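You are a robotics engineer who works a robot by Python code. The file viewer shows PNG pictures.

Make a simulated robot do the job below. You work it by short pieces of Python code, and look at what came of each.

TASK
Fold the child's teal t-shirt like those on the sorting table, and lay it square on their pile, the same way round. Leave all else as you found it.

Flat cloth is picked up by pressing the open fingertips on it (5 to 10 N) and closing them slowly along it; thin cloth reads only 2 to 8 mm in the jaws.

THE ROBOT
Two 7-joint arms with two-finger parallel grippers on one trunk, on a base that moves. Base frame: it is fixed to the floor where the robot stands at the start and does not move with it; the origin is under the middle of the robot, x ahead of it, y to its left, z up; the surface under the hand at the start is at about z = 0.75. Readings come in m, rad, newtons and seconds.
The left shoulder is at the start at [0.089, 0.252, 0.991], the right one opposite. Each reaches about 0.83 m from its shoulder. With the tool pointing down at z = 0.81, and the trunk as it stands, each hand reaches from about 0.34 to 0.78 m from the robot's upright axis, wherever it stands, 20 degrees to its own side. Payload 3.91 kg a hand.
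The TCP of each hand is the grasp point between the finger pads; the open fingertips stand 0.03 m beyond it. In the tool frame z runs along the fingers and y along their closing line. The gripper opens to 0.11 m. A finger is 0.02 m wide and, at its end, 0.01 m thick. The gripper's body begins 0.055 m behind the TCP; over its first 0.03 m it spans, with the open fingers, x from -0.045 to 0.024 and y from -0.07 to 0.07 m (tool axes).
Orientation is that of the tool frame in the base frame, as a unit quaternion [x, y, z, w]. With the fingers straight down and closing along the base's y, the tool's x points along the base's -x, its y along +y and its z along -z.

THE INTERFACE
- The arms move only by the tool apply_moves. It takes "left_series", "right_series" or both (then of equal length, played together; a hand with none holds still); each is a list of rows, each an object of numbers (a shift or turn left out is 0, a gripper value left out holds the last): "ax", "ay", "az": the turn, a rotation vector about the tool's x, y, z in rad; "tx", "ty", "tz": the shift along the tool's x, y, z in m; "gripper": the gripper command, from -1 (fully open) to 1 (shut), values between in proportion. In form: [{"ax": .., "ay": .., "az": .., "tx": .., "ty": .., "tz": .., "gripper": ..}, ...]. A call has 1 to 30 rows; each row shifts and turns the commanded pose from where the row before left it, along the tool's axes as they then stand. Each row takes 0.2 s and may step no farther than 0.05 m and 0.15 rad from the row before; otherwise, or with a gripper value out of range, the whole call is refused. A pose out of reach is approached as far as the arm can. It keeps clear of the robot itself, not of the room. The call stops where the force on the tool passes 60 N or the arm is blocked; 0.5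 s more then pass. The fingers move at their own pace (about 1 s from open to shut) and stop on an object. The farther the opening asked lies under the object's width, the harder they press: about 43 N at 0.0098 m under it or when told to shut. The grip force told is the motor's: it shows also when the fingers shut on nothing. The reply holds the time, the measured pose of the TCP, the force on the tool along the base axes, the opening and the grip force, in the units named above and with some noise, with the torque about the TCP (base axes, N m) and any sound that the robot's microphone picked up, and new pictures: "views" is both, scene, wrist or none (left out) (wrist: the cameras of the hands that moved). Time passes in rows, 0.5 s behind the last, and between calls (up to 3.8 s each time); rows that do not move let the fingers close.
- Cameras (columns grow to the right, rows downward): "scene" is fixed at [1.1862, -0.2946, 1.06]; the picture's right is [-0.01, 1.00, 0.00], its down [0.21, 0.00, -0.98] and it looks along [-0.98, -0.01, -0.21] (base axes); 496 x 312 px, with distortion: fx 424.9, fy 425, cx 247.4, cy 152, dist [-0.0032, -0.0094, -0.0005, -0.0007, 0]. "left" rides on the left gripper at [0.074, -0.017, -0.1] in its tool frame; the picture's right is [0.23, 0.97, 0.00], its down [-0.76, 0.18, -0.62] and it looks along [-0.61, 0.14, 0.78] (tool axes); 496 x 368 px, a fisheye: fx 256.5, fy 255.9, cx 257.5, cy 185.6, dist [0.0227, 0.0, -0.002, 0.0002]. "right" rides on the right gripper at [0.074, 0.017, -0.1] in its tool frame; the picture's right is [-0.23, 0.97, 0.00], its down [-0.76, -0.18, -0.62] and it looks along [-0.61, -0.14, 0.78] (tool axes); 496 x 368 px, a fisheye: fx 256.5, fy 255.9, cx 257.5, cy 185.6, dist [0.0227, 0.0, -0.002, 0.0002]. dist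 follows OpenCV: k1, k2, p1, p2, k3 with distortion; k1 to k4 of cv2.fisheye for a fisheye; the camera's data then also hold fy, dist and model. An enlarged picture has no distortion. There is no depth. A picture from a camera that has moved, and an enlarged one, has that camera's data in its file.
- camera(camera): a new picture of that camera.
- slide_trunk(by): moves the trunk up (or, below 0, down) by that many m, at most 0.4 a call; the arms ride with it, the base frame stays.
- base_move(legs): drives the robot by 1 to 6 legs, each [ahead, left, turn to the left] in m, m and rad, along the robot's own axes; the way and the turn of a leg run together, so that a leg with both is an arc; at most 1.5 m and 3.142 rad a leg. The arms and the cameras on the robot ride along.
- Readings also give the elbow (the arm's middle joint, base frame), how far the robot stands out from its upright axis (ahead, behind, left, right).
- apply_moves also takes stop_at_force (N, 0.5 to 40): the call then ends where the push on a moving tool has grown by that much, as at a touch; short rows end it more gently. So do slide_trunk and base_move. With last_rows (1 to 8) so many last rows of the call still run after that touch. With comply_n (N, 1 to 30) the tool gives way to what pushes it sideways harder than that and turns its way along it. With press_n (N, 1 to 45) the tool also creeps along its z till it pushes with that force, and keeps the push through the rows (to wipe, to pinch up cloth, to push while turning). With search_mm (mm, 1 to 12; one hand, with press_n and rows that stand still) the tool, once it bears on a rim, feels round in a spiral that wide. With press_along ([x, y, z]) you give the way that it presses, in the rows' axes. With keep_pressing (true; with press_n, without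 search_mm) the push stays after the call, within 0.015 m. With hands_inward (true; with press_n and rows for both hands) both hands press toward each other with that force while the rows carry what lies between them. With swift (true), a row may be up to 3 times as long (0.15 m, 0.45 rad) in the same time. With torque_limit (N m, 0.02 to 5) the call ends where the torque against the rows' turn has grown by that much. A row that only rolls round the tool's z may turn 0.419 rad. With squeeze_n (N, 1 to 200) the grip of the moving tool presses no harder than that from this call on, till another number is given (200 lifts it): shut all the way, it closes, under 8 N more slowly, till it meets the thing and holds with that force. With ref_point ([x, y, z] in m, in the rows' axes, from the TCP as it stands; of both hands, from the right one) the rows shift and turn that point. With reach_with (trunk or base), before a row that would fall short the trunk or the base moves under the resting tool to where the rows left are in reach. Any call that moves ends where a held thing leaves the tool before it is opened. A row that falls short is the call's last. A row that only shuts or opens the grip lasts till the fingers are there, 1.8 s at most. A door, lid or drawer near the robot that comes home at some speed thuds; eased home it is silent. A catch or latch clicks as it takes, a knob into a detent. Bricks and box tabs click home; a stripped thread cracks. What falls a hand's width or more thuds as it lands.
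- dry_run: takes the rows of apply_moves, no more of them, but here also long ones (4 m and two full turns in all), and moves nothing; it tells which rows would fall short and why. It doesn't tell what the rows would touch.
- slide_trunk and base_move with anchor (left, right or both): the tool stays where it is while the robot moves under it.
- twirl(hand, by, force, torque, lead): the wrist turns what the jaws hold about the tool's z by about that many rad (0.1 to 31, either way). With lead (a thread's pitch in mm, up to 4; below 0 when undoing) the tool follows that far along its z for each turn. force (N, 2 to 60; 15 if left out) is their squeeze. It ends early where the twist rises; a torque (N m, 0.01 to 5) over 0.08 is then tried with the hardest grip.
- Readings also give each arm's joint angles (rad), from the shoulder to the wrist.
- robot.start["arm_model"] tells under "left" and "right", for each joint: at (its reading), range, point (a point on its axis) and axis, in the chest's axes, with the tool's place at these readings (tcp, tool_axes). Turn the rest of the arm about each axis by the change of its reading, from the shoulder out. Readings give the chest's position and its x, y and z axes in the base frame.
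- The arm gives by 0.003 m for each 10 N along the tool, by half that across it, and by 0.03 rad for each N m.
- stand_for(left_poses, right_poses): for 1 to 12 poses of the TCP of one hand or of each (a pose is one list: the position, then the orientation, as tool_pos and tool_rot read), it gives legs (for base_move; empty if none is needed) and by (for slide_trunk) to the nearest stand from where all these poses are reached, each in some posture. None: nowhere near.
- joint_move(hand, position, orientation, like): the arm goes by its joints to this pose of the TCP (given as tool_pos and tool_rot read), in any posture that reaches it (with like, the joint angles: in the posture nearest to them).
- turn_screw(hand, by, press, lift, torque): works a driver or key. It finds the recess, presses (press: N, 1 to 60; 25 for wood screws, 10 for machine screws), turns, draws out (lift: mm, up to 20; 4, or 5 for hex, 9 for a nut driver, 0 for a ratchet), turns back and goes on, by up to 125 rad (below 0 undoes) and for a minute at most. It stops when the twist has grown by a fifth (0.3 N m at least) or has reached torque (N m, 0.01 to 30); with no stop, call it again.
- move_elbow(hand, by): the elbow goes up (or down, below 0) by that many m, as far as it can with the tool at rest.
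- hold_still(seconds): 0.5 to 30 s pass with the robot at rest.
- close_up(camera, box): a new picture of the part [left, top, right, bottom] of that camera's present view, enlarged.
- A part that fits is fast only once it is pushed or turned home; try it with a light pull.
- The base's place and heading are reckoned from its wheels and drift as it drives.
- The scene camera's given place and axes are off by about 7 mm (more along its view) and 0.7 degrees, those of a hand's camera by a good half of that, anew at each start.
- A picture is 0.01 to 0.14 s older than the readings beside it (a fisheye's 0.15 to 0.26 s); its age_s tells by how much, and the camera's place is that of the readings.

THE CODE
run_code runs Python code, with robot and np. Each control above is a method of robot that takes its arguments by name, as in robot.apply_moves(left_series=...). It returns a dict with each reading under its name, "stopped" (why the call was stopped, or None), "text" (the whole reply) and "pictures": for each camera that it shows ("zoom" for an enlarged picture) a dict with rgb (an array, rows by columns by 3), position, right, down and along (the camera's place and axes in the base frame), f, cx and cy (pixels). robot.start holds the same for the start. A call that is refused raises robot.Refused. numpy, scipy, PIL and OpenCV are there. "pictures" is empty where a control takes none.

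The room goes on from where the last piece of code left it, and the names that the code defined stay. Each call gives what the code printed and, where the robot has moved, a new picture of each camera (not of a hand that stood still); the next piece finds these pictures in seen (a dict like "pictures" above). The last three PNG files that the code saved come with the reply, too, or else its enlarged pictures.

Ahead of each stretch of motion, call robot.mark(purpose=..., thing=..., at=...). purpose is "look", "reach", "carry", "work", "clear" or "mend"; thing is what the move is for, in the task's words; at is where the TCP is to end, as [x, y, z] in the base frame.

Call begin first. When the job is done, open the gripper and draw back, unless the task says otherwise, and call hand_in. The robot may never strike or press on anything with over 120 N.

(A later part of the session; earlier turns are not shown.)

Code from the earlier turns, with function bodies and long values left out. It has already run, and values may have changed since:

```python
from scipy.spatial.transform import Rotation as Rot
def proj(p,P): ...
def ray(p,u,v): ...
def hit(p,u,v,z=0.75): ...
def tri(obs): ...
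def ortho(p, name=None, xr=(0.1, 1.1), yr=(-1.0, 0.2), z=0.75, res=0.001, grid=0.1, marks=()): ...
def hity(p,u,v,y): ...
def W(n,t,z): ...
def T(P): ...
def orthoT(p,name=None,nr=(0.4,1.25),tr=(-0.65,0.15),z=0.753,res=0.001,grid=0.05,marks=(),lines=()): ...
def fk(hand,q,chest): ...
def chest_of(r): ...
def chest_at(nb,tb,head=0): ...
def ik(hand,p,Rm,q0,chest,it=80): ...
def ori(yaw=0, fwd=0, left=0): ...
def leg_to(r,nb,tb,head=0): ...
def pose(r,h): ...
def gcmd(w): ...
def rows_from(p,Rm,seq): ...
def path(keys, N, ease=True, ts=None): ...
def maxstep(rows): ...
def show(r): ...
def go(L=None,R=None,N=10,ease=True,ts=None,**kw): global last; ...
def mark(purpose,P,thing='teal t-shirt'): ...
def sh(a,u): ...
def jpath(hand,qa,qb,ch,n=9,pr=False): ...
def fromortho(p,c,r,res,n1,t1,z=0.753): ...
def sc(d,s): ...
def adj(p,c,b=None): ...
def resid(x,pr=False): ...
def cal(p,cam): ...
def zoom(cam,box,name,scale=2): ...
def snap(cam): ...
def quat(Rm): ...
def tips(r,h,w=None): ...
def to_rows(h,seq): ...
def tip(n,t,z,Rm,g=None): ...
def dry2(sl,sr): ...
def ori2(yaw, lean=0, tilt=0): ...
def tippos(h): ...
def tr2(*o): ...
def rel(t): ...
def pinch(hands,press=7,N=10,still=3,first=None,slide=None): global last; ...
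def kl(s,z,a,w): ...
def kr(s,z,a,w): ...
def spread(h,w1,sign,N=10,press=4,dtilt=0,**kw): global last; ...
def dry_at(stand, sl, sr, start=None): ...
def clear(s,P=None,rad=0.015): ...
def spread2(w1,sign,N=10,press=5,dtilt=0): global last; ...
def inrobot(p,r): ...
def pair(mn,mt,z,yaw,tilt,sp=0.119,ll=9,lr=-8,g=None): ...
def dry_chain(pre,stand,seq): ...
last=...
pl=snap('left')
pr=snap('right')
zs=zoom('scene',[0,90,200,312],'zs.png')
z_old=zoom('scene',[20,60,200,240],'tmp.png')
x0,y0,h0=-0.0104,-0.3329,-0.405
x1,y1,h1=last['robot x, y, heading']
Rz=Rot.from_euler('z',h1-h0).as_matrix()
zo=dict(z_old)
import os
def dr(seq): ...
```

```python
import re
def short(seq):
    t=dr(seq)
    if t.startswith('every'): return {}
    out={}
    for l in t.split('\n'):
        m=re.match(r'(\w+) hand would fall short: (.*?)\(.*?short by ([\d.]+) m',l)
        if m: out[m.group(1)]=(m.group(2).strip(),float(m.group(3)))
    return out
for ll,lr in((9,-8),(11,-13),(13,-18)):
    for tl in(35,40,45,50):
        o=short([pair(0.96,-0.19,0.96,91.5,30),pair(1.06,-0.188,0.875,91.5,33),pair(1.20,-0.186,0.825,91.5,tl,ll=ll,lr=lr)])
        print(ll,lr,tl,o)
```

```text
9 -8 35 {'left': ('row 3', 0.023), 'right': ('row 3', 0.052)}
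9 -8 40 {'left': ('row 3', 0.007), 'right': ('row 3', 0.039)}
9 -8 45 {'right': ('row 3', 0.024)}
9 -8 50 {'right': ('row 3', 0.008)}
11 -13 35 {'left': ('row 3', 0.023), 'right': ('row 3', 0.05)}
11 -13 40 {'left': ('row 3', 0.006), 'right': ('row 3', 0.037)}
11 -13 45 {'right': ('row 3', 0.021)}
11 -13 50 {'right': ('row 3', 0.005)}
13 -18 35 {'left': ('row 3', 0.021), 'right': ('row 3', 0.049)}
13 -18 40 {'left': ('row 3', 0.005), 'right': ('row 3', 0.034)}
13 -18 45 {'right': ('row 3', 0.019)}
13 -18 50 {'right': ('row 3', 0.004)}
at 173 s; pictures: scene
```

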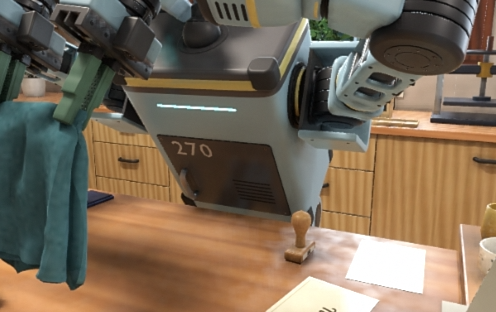

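```python
ks=[pair(0.925,-0.193,0.988,91,29),pair(0.956,-0.190,0.966,91.5,29),pair(0.982,-0.190,0.939,91.5,29),pair(1.065,-0.188,0.868,91.5,30)]
KL=[k[0] for k in ks]; KR=[k[1] for k in ks]
mark('carry',(pair(1.152,-0.186,0.815,91.5,37)[0][0]+pair(1.152,-0.186,0.815,91.5,37)[1][0])/2)
r=go(L=KL,R=KR,N=16)
print(last['chest position'])
```

```text
t 176.7 stopped None
left tcp [ 1.0484 -0.1243  0.8929] tip [ 1.0633 -0.1285  0.8672] z [ 0.5  -0.14 -0.86] y [-0.87 -0.02 -0.5 ] F [ 0.8 -0.4  0. ] w 0.0073 14.8 q [2.286, 0.389, -1.522, 1.283, -1.845, 1.236, -0.639]
right tcp [ 1.0502 -0.2535  0.8938] tip [ 1.0649 -0.2488  0.8681] z [ 0.49  0.15 -0.86] y [-0.87 -0.02 -0.5 ] F [ 0.7 -0.3  0.1] w 0.0064 13.6 q [2.344, 0.178, -1.62, 1.101, 1.386, -1.178, -0.661]
  > left joints allow a turn about the tool's z of: [2.269, -4.189]
  > right joints allow a turn about the tool's z of: [3.665, -2.269]
[0.2821, -0.3653, 1.0066]
at 177 s; pictures: scene, right, left
```

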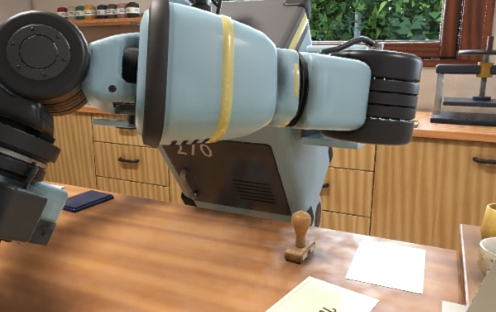

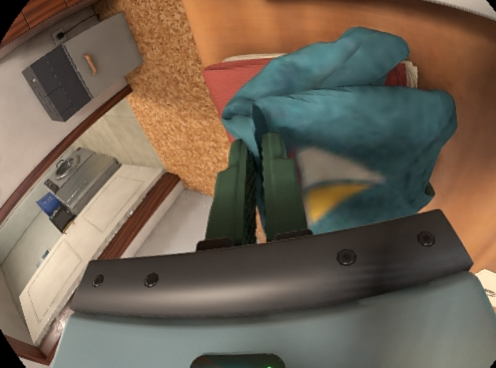

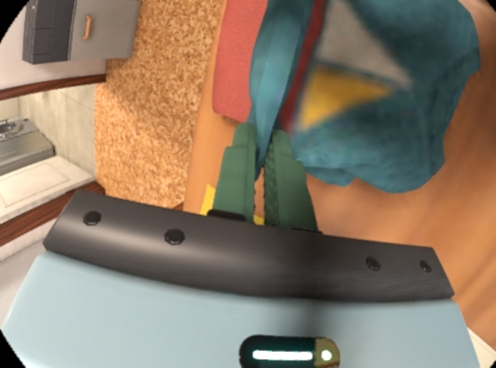

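```python
pl=snap('left'); pr=snap('right')
a=orthoT(pl,'oL.png',nr=(0.85,1.25),tr=(-0.4,0.0),z=0.78,res=0.0006)
b=orthoT(pr,'oR.png',nr=(0.85,1.25),tr=(-0.4,0.0),z=0.78,res=0.0006)
zr=zoom('right',[190,0,496,227],'zr.png')
```

```text
at 177 s; pictures: oL.png, oR.png, zr.png
```

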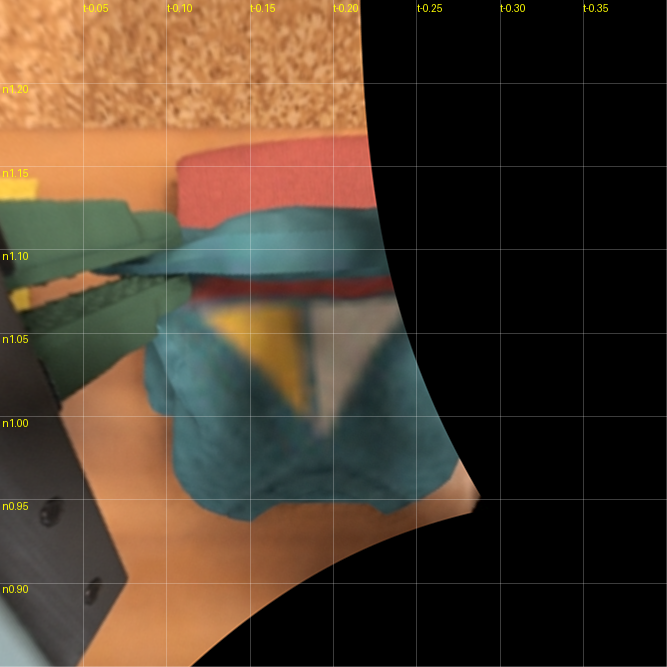

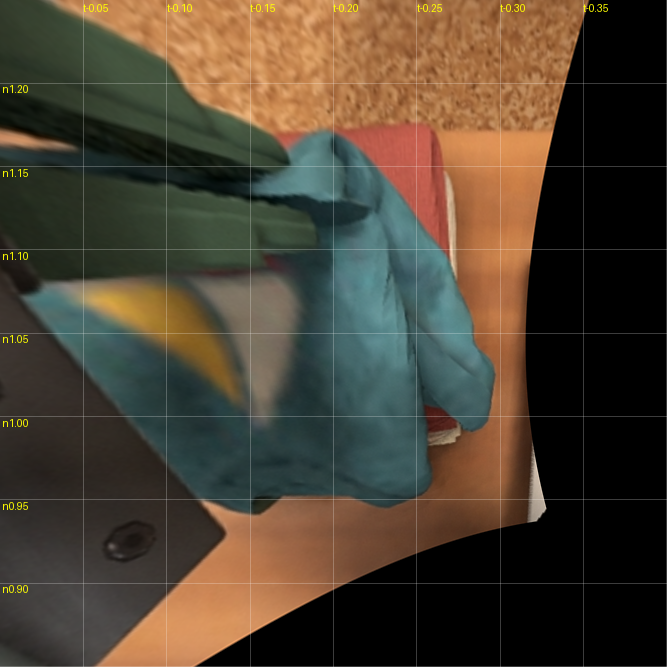

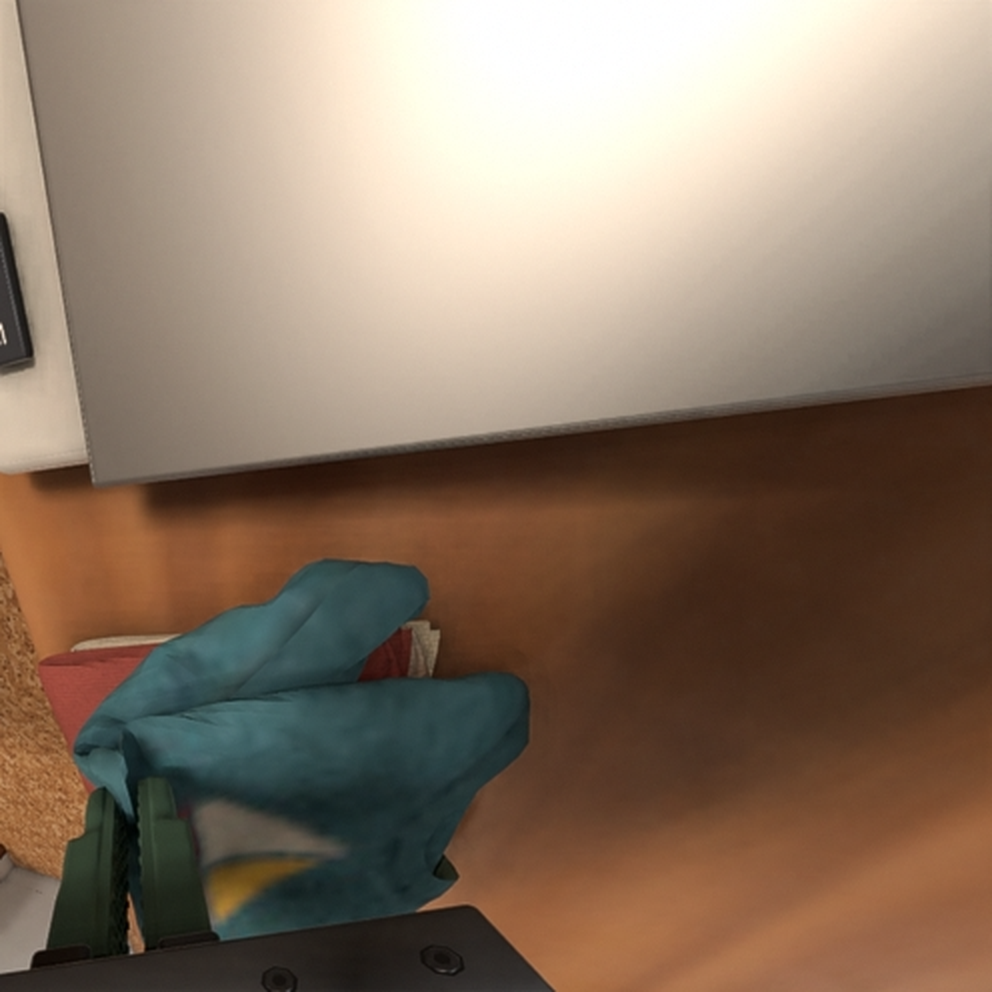

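```python
ks=[pair(1.115,-0.186,0.834,91.5,33),pair(1.152,-0.184,0.815,91.5,37.5)]
KL=[k[0] for k in ks]; KR=[k[1] for k in ks]
print(short(ks))
r=go(L=KL,R=KR,N=10)
print(last['chest position'])
pl=snap('left'); pr=snap('right')
a=orthoT(pl,'oL.png',nr=(0.85,1.25),tr=(-0.4,0.0),z=0.785,res=0.0006)
b=orthoT(pr,'oR.png',nr=(0.85,1.25),tr=(-0.4,0.0),z=0.785,res=0.0006)
```

```text
{}
t 179.6 stopped None
left tcp [ 1.1334 -0.1209  0.8391] tip [ 1.1518 -0.1252  0.8158] z [ 0.61 -0.14 -0.78] y [-0.79 -0.02 -0.62] F [-1.  -0.3 -0.2] w 0.0073 15.2 q [2.173, 0.211, -1.536, 0.853, -1.927, 0.965, -0.848]
right tcp [ 1.1372 -0.2465  0.8385] tip [ 1.1552 -0.2418  0.8149] z [ 0.6   0.16 -0.79] y [-0.79 -0.02 -0.61] F [-0.1 -0.3  1. ] w 0.0064 12.8 q [2.192, -0.103, -1.578, 0.464, 1.342, -0.932, -1.007]
  > left joints allow a turn about the tool's z of: [2.094, -4.014]
  > right joints allow a turn about the tool's z of: [4.014, -1.92]
[0.2821, -0.3652, 1.0066]
at 180 s; pictures: scene, right, left, oL.png, oR.png
```

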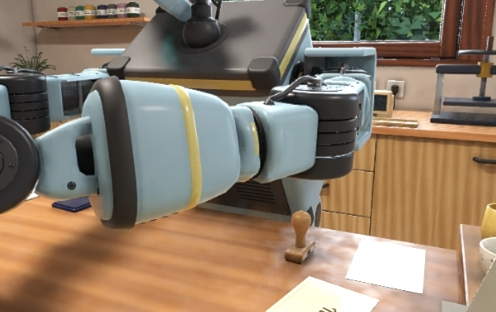

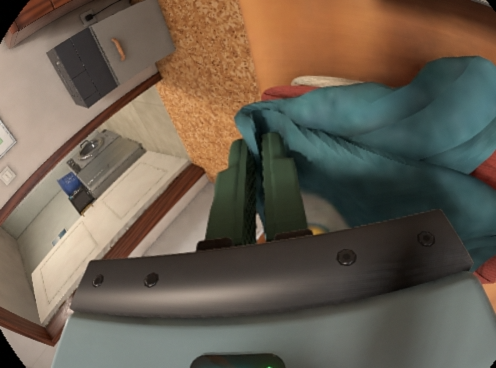

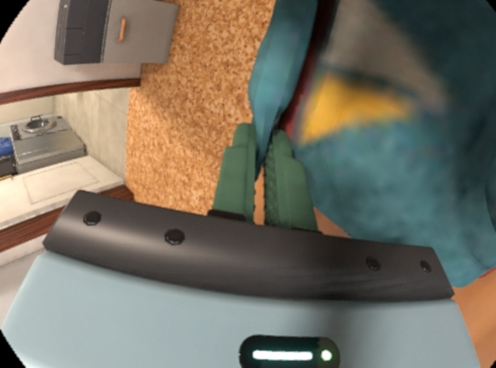

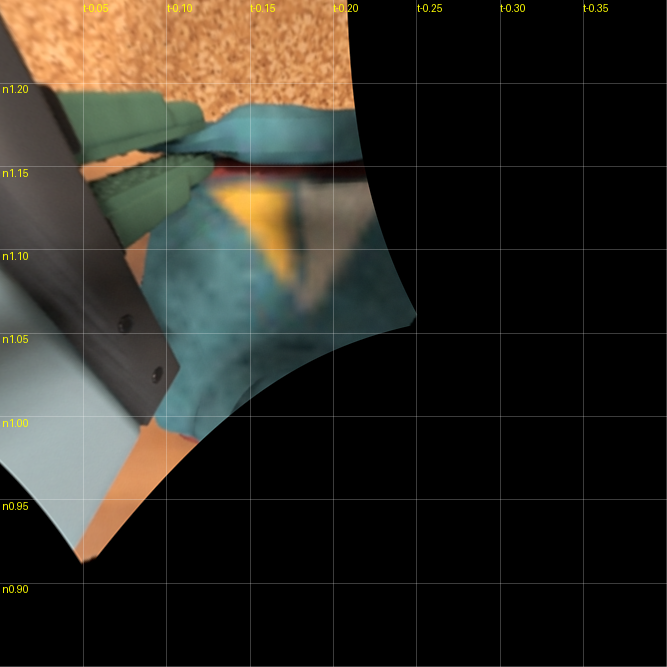

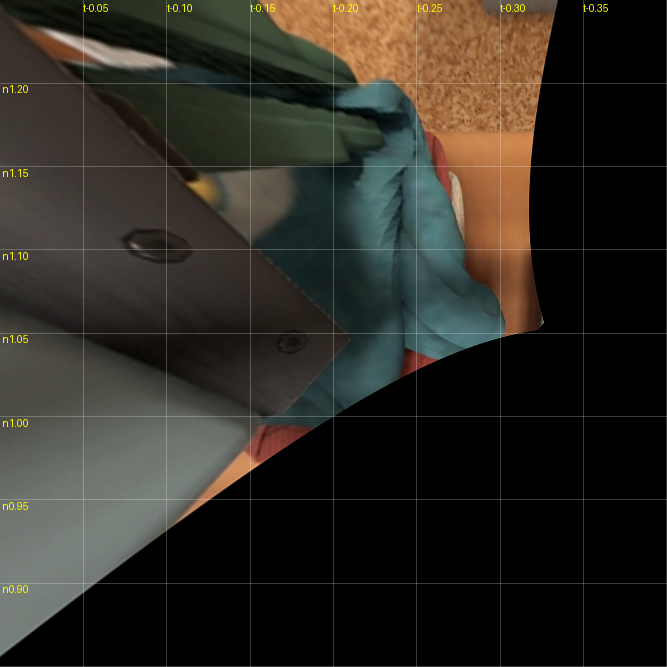

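```python
zr=zoom('right',[240,30,496,290],'zr.png')
zl=zoom('left',[240,0,496,300],'zl.png')
print(T(pr['position']),T(pl['position']))
```

```text
[ 1.07460228 -0.33487022  0.89855171] [ 1.07773951 -0.17540711  0.93557678]
at 180 s; pictures: zr.png, zl.png
```

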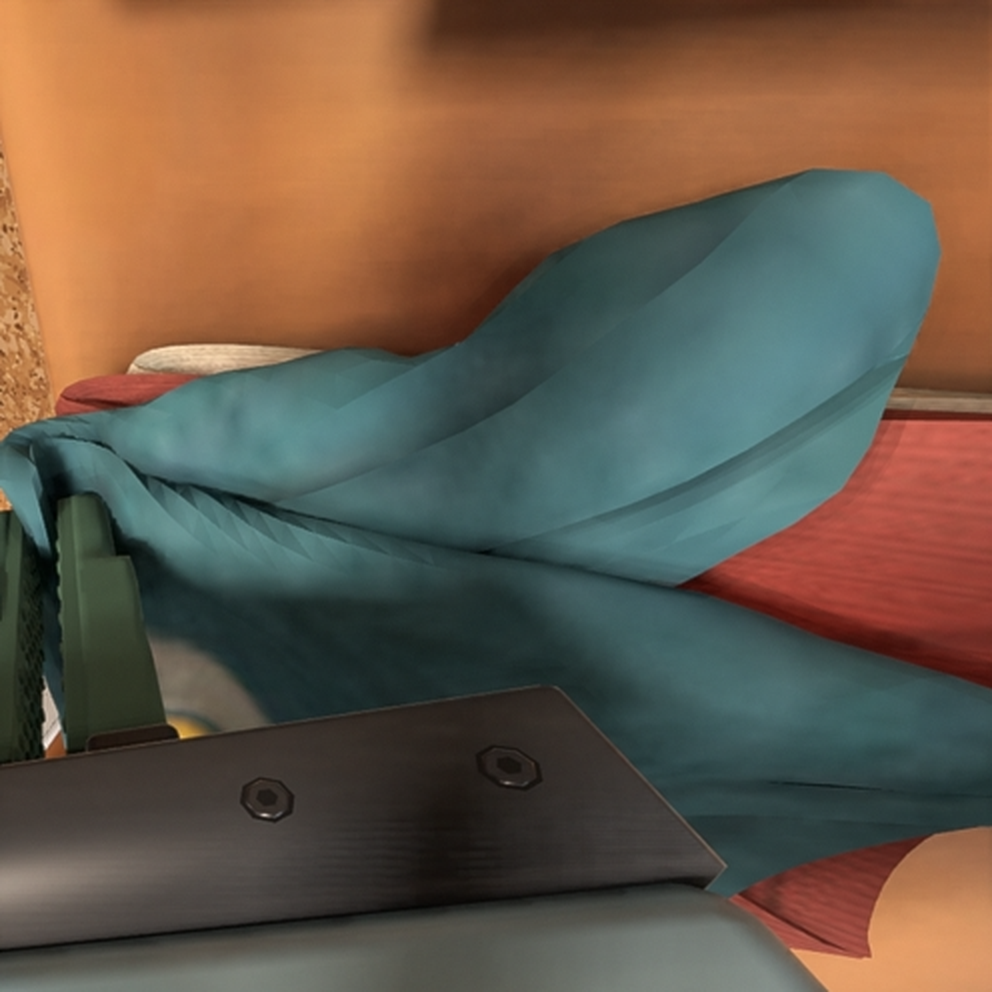

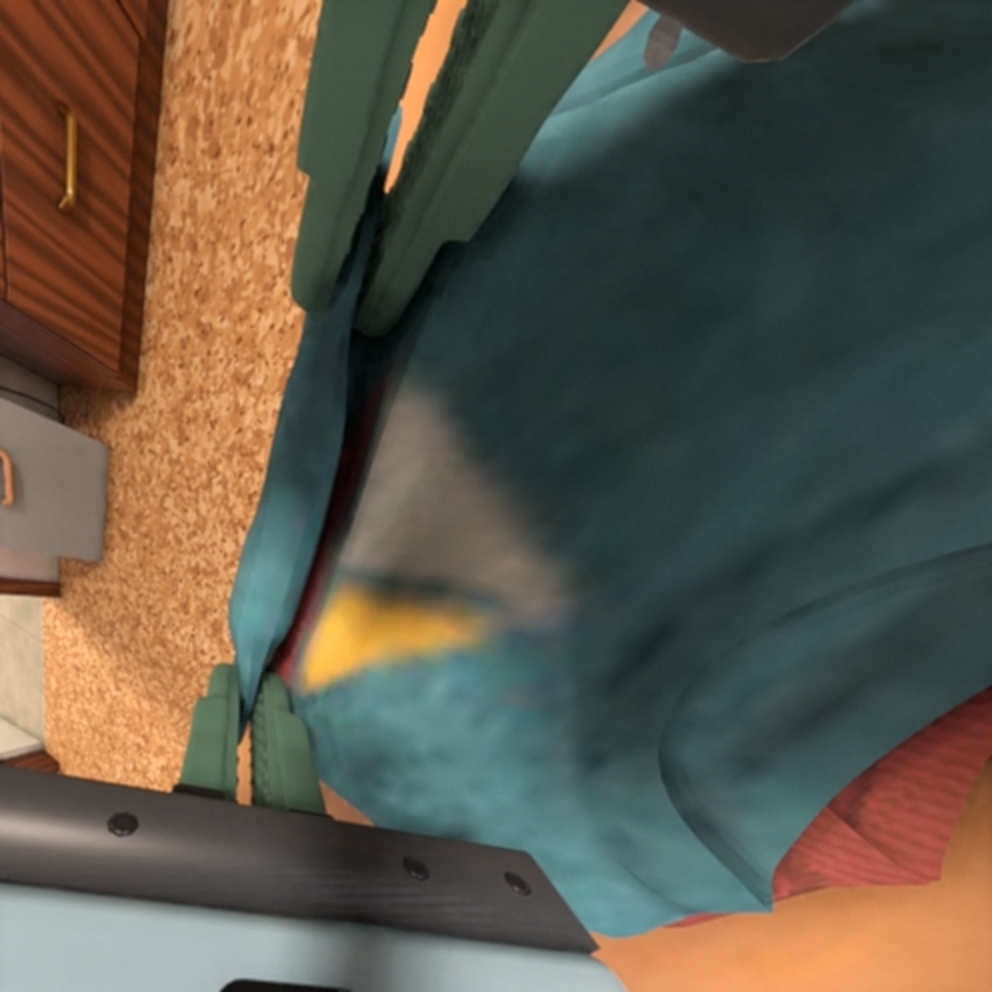

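```python
a=orthoT(zr,'oR.png',nr=(0.92,1.22),tr=(-0.35,-0.05),z=0.785,res=0.0004)
b=orthoT(zl,'oL.png',nr=(0.92,1.22),tr=(-0.35,-0.05),z=0.79,res=0.0004)
zr2=zoom('right',[330,20,496,300],'zr2.png')
c=orthoT(zr2,'oR2.png',nr=(0.92,1.22),tr=(-0.35,-0.05),z=0.785,res=0.0004)
```

```text
at 180 s; pictures: oL.png, zr2.png, oR2.png
```

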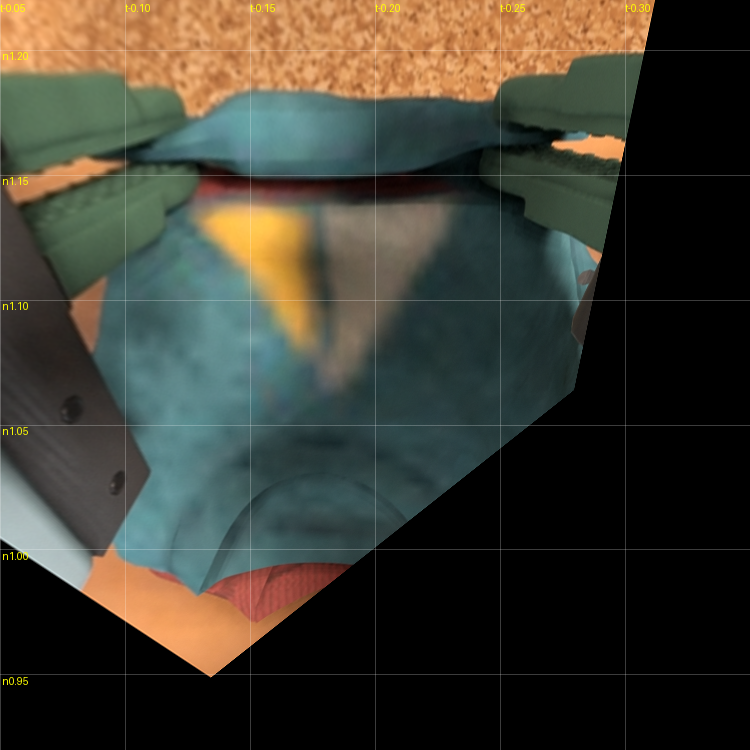

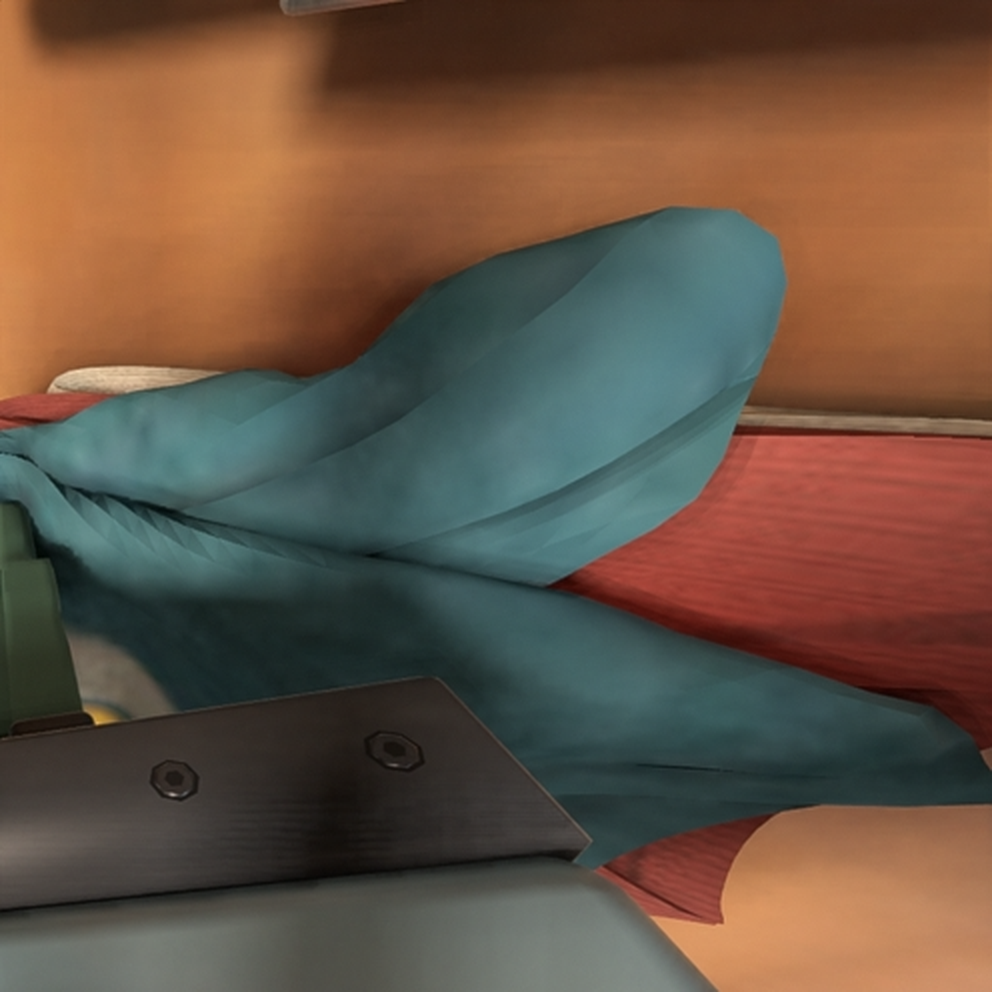

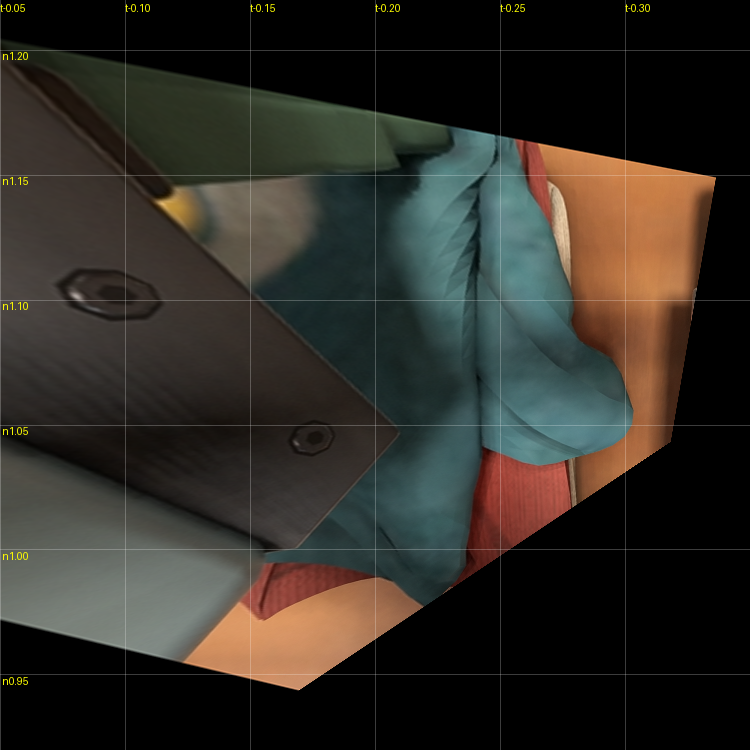

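```python
def atn(p,u,v,n):
    d=T(ray(p,u/2,v/2)); o=T(np.array(p['position'])); return (o+d*(n-o[0])/d[0]).round(4)
for nm,(u,v) in dict(hemR=(192,458),hemRflap=(222,473),hemMid=(330,455),hemLin=(438,493),hemL=(502,511),shL=(540,520),topR=(255,125),topL=(548,118),shR=(315,478)).items():
    print(nm,[tuple(atn(zo,u,v,n)) for n in (0.885,0.905,0.925)])
import glob; print(sorted(glob.glob('*.png')))
```

```text
hemR [(np.float64(0.885), np.float64(-0.3647), np.float64(0.8169)), (np.float64(0.905), np.float64(-0.3407), np.float64(0.826)), (np.float64(0.925), np.float64(-0.3167), np.float64(0.835))]
hemRflap [(np.float64(0.885), np.float64(-0.3437), np.float64(0.8115)), (np.float64(0.905), np.float64(-0.3204), np.float64(0.8208)), (np.float64(0.925), np.float64(-0.2972), np.float64(0.83))]
hemMid [(np.float64(0.885), np.float64(-0.2672), np.float64(0.8318)), (np.float64(0.905), np.float64(-0.2469), np.float64(0.8403)), (np.float64(0.925), np.float64(-0.2265), np.float64(0.8488))]
hemLin [(np.float64(0.885), np.float64(-0.1993), np.float64(0.8217)), (np.float64(0.905), np.float64(-0.1815), np.float64(0.8306)), (np.float64(0.925), np.float64(-0.1637), np.float64(0.8395))]
hemL [(np.float64(0.885), np.float64(-0.1611), np.float64(0.8183)), (np.float64(0.905), np.float64(-0.1447), np.float64(0.8273)), (np.float64(0.925), np.float64(-0.1283), np.float64(0.8363))]
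shL [(np.float64(0.885), np.float64(-0.139), np.float64(0.8172)), (np.float64(0.905), np.float64(-0.1234), np.float64(0.8263)), (np.float64(0.925), np.float64(-0.1079), np.float64(0.8353))]
topR [(np.float64(0.885), np.float64(-0.2995), np.float64(0.9959)), (np.float64(0.905), np.float64(-0.2779), np.float64(0.9982)), (np.float64(0.925), np.float64(-0.2564), np.float64(1.0006))]
topL [(np.float64(0.885), np.float64(-0.1249), np.float64(1.0062)), (np.float64(0.905), np.float64(-0.1099), np.float64(1.0082)), (np.float64(0.925), np.float64(-0.0948), np.float64(1.0101))]
shR [(np.float64(0.885), np.float64(-0.2785), np.float64(0.8181)), (np.float64(0.905), np.float64(-0.2577), np.float64(0.8271)), (np.float64(0.925), np.float64(-0.2369), np.float64(0.8361))]
['a.png', 'b.png', 'c.png', 'left0.png', 'left_now.png', 'oL.png', 'oR.png', 'oR2.png', 'o_left.png', 'o_right.png', 'o_scene.png', 'right0.png', 'right_now.png', 'scene0.png', 'scene_now.png', 'z1.png', 'z2.png', 'z3.png', 'zl.png', 'zr.png', 'zr2.png', 'zs.png']
at 180 s; pictures: none, as the robot has not moved
```

```python
ks=[pair(1.10,-0.185,0.862,92,31),pair(1.04,-0.186,0.925,92,27),pair(0.995,-0.187,0.978,92.5,24),pair(0.938,-0.188,0.986,92.5,22)]
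KL=[k[0] for k in ks]; KR=[k[1] for k in ks]
print(short(ks))
mark('mend',(KL[-1][0]+KR[-1][0])/2)
r=go(L=KL,R=KR,N=15)
pl=snap('left'); pr=snap('right')
zr=zoom('right',[190,0,420,230],'zr.png')
zl=zoom('left',[190,0,420,230],'zl.png')
```

```text
{}
t 183.4 stopped None
left tcp [ 0.9234 -0.126   1.0133] tip [ 0.9346 -0.13    0.9858] z [ 0.37 -0.13 -0.92] y [-0.93 -0.04 -0.37] F [-0.7  0.7  0.4] w 0.0072 14.8 q [2.51, 0.492, -1.41, 1.599, -1.576, 1.58, -0.421]
right tcp [ 0.9292 -0.2521  1.0128] tip [ 0.9402 -0.2476  0.9853] z [ 0.37  0.15 -0.92] y [-0.93 -0.04 -0.38] F [ 0.9 -0.4  0. ] w 0.0061 12.1 q [2.553, 0.298, -1.478, 1.447, 1.6, -1.511, -0.475]
  > left joints allow a turn about the tool's z of: [2.443, -3.316]
  > right joints allow a turn about the tool's z of: [3.491, -2.443]
at 185 s; pictures: scene, right, left, zr.png, zl.png
```

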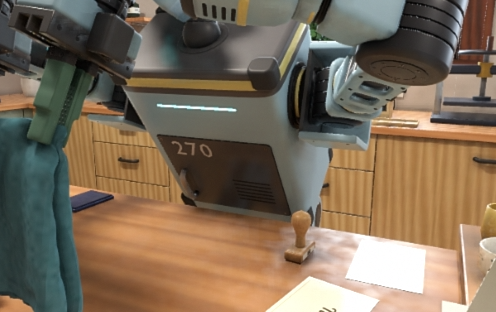

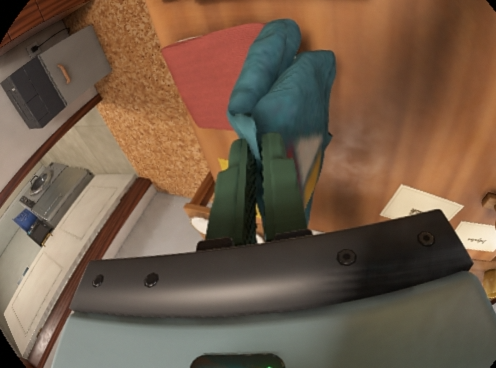

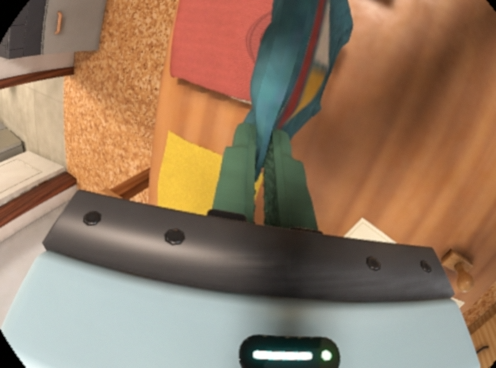

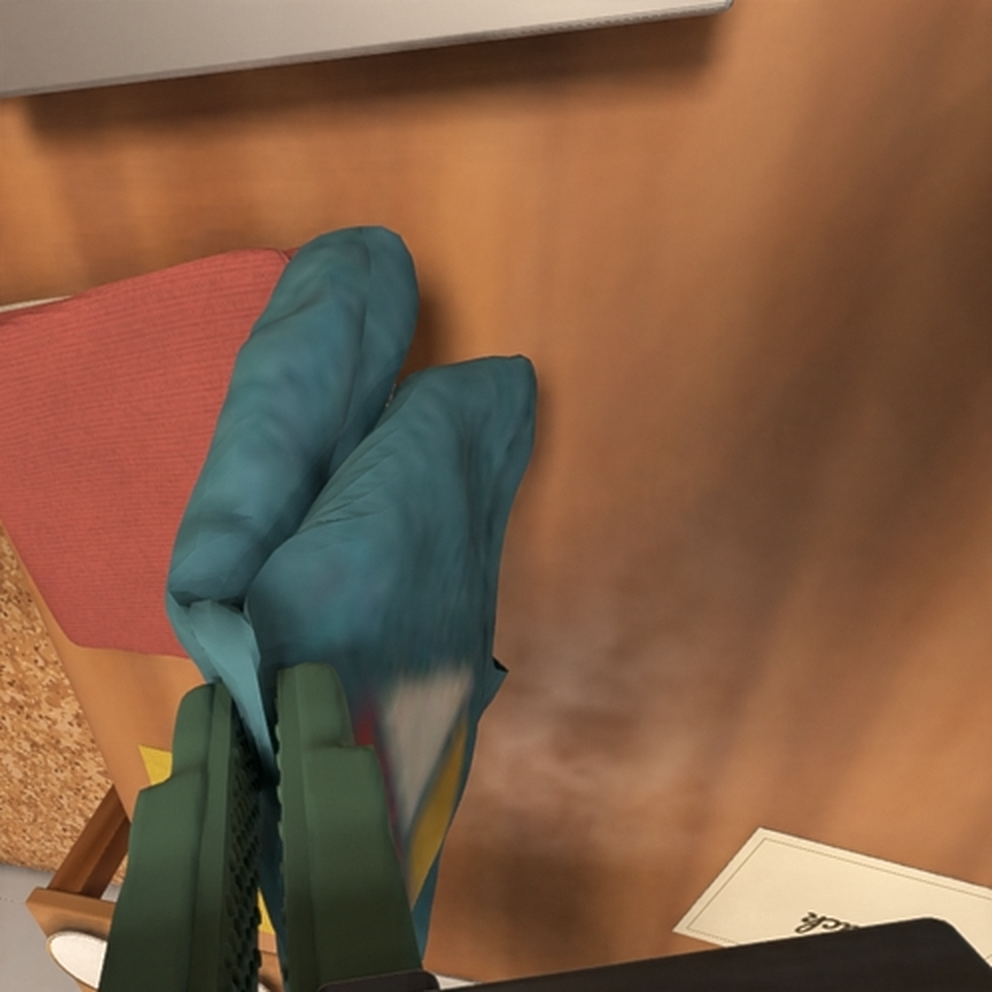

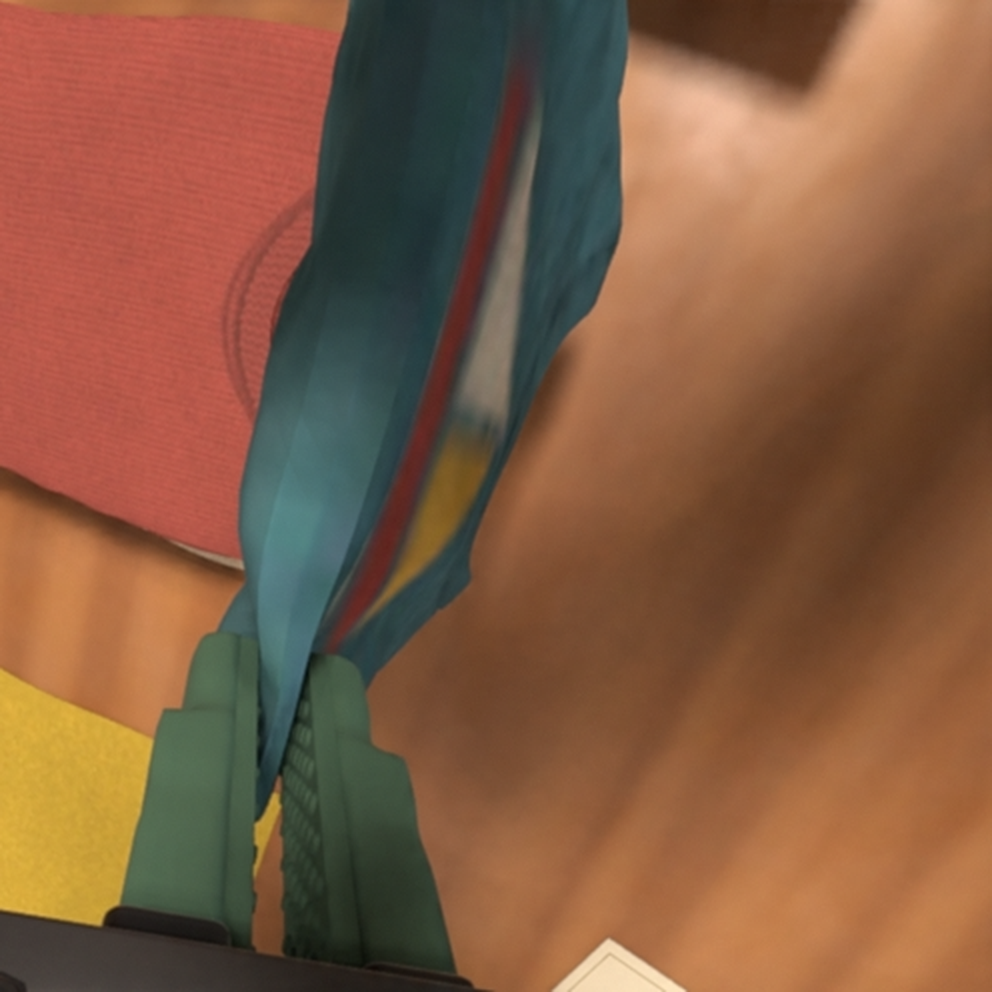

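```python
for nm,(u,v),zz in [('hemR outer',(380,227),0.827),('hemR near',(416,280),0.827),('hemR far',(300,250),0.827),('shoulderR',(525,357),0.81),('shoulderR far',(420,372),0.812),('neckL',(508,672),0.795)]:
    print(nm,T(hit(zr,u/2,v/2,zz)).round(4))
for nm,(u,v),zz in [('neckL',(470,580),0.795),('neckR',(597,305),0.795)]:
    print(nm,T(hit(zl,u/2,v/2,zz)).round(4))
print(tr2((zr,508,672),(zl,470,580)))
print(T(pr['position']),T(pl['position']))
zs=zoom('scene',[0,90,200,312],'zs.png')
```

```text
hemR outer [ 0.9558 -0.2871  0.827 ]
hemR near [ 0.9464 -0.274   0.827 ]
hemR far [ 0.9793 -0.2842  0.827 ]
shoulderR [ 0.9177 -0.2467  0.81  ]
shoulderR far [ 0.9494 -0.245   0.812 ]
neckL [ 0.9185 -0.1171  0.795 ]
neckL [ 0.9144 -0.1326  0.795 ]
neckR [ 0.9104 -0.2252  0.795 ]
(array([ 0.9145, -0.1362,  0.8197]), [array([ 1.7, -0. ]), array([-1.8, -0.5])])
[ 0.88657831 -0.34052297  1.08657717] [ 0.89910721 -0.18109697  1.12127504]
at 185 s; pictures: zs.png
```

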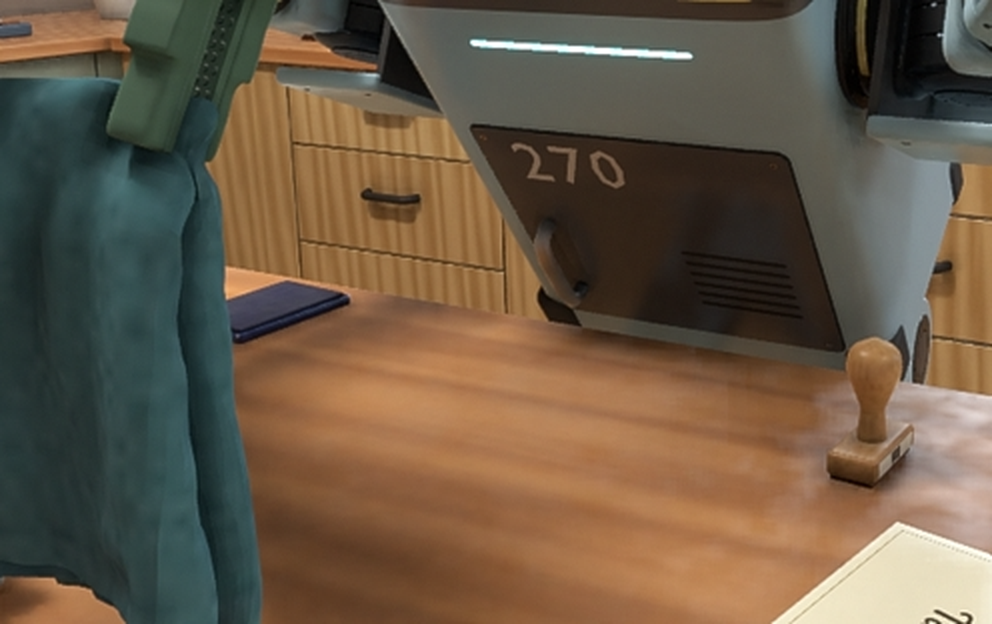

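```python
ks=[pair(0.955,-0.177,0.967,92.5,22),pair(0.973,-0.172,0.94,92.5,22),pair(1.05,-0.177,0.868,92.5,24)]
KL=[k[0] for k in ks]; KR=[k[1] for k in ks]
print(short(ks+[pair(1.13,-0.186,0.815,93,31)]))
fin=pair(1.13,-0.186,0.815,93,31)
mark('carry',(fin[0][0]+fin[1][0])/2)
r=go(L=KL,R=KR,N=13)
pl=snap('left'); pr=snap('right')
a=orthoT(pl,'oL.png',nr=(0.85,1.25),tr=(-0.4,0.0),z=0.785,res=0.0006)
b=orthoT(pr,'oR.png',nr=(0.85,1.25),tr=(-0.4,0.0),z=0.785,res=0.0006)
zr=zoom('right',[220,0,470,220],'zr.png')
```

```text
{}
t 187.8 stopped None
left tcp [ 1.0349 -0.1154  0.8957] tip [ 1.0471 -0.1196  0.8686] z [ 0.4  -0.14 -0.9 ] y [-0.91 -0.04 -0.4 ] F [-0.2 -0.7  0.4] w 0.0072 14.8 q [2.293, 0.391, -1.494, 1.248, -1.752, 1.326, -0.677]
right tcp [ 1.0399 -0.2376  0.8955] tip [ 1.0517 -0.2329  0.8683] z [ 0.39  0.16 -0.91] y [-0.91 -0.04 -0.4 ] F [-0.4  0.5 -0.5] w 0.0061 12.7 q [2.346, 0.115, -1.59, 1.002, 1.478, -1.262, -0.74]
  > left joints allow a turn about the tool's z of: [2.269, -3.665]
  > right joints allow a turn about the tool's z of: [3.665, -2.269]
at 188 s; pictures: scene, right, left, oL.png, oR.png, zr.png
```

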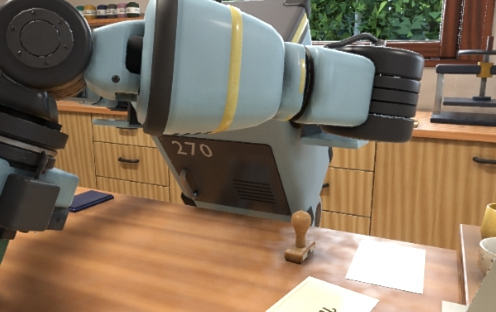

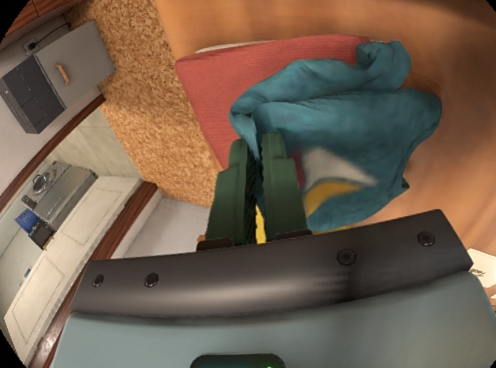

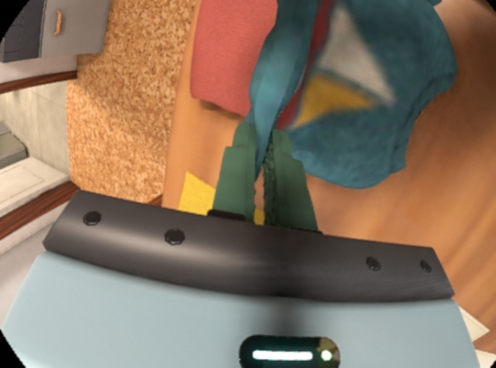

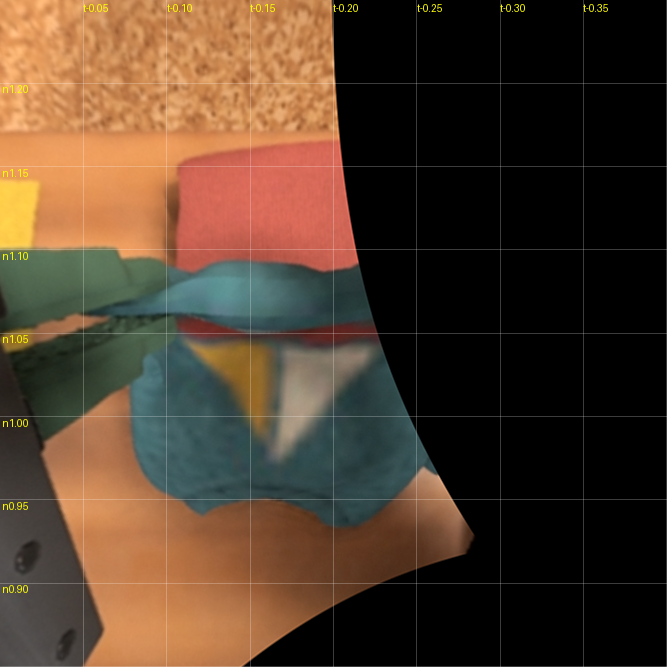

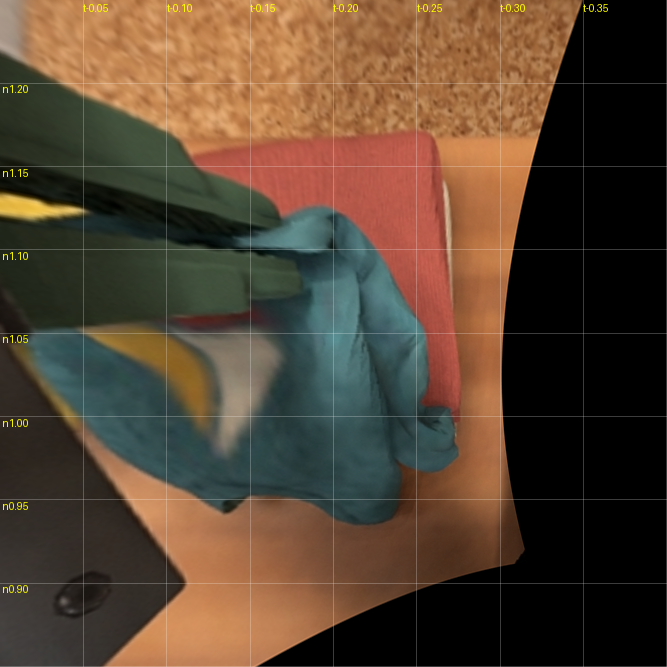

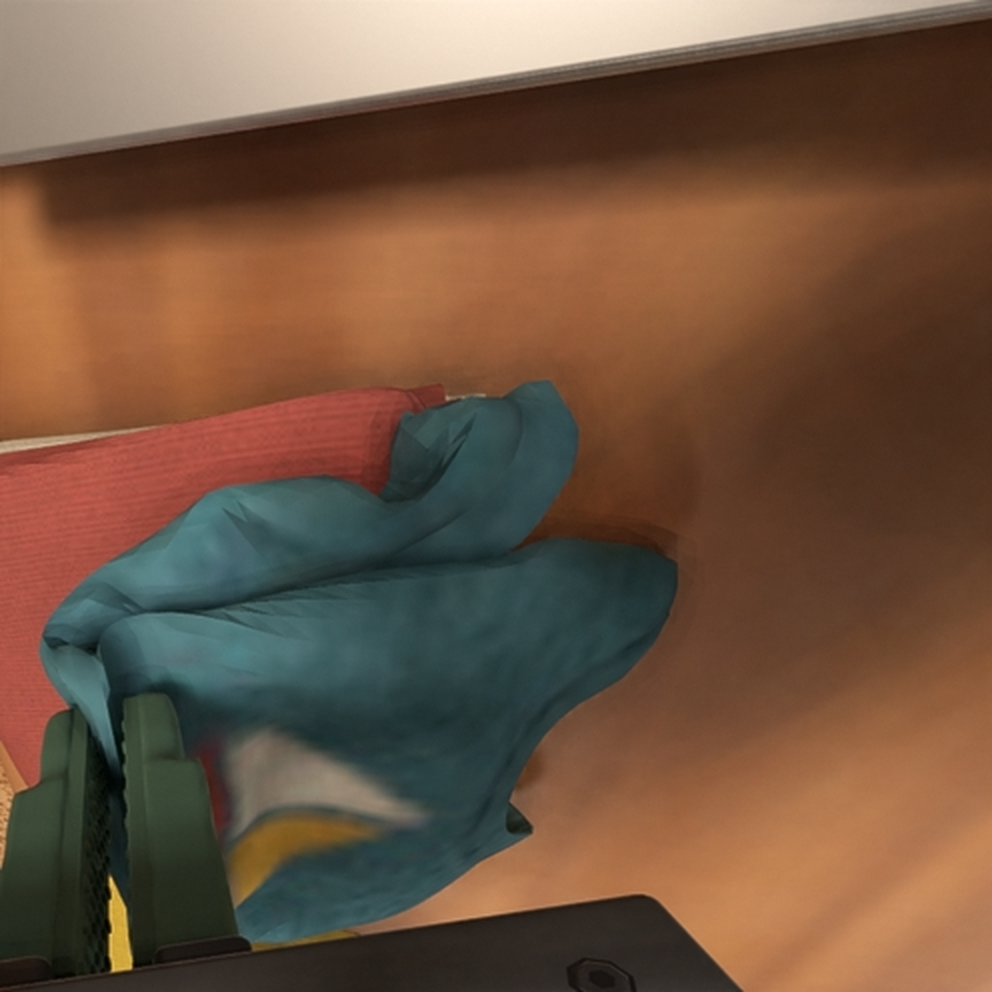

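```python
ks=[pair(1.095,-0.186,0.838,94,27),pair(1.131,-0.189,0.815,94.5,32)]
KL=[k[0] for k in ks]; KR=[k[1] for k in ks]
s=short(ks); print(s)
if s:
    ks=[pair(1.095,-0.186,0.838,94,27),pair(1.131,-0.189,0.815,94.5,34)]; KL=[k[0] for k in ks]; KR=[k[1] for k in ks]; s=short(ks); print(s)
if not s:
    r=go(L=KL,R=KR,N=9)
    zr=zoom('right',[260,20,496,300],'zr.png')
    zl=zoom('left',[240,0,496,300],'zl.png')
    a=orthoT(zr,'oR.png',nr=(0.92,1.22),tr=(-0.35,-0.05),z=0.785,res=0.0004)
    b=orthoT(zl,'oL.png',nr=(0.92,1.22),tr=(-0.35,-0.05),z=0.79,res=0.0004)
```

```text
{}
t 190.1 stopped None
left tcp [ 1.1119 -0.1247  0.8411] tip [ 1.128  -0.1281  0.816 ] z [ 0.54 -0.11 -0.84] y [-0.84 -0.07 -0.53] F [-0.1 -0.2  0.6] w 0.0071 15.1 q [2.194, 0.22, -1.534, 0.901, -1.885, 1.086, -0.777]
right tcp [ 1.1214 -0.2566  0.8413] tip [ 1.1367 -0.251   0.8161] z [ 0.51  0.19 -0.84] y [-0.85 -0.07 -0.53] F [-0.5  0.7  0.3] w 0.0061 12.0 q [2.208, -0.051, -1.55, 0.522, 1.422, -1.028, -1.093]
  > left joints allow a turn about the tool's z of: [2.269, -3.84]
  > right joints allow a turn about the tool's z of: [4.014, -1.92]
at 190 s; pictures: scene, right, left, zl.png, oR.png, oL.png
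```

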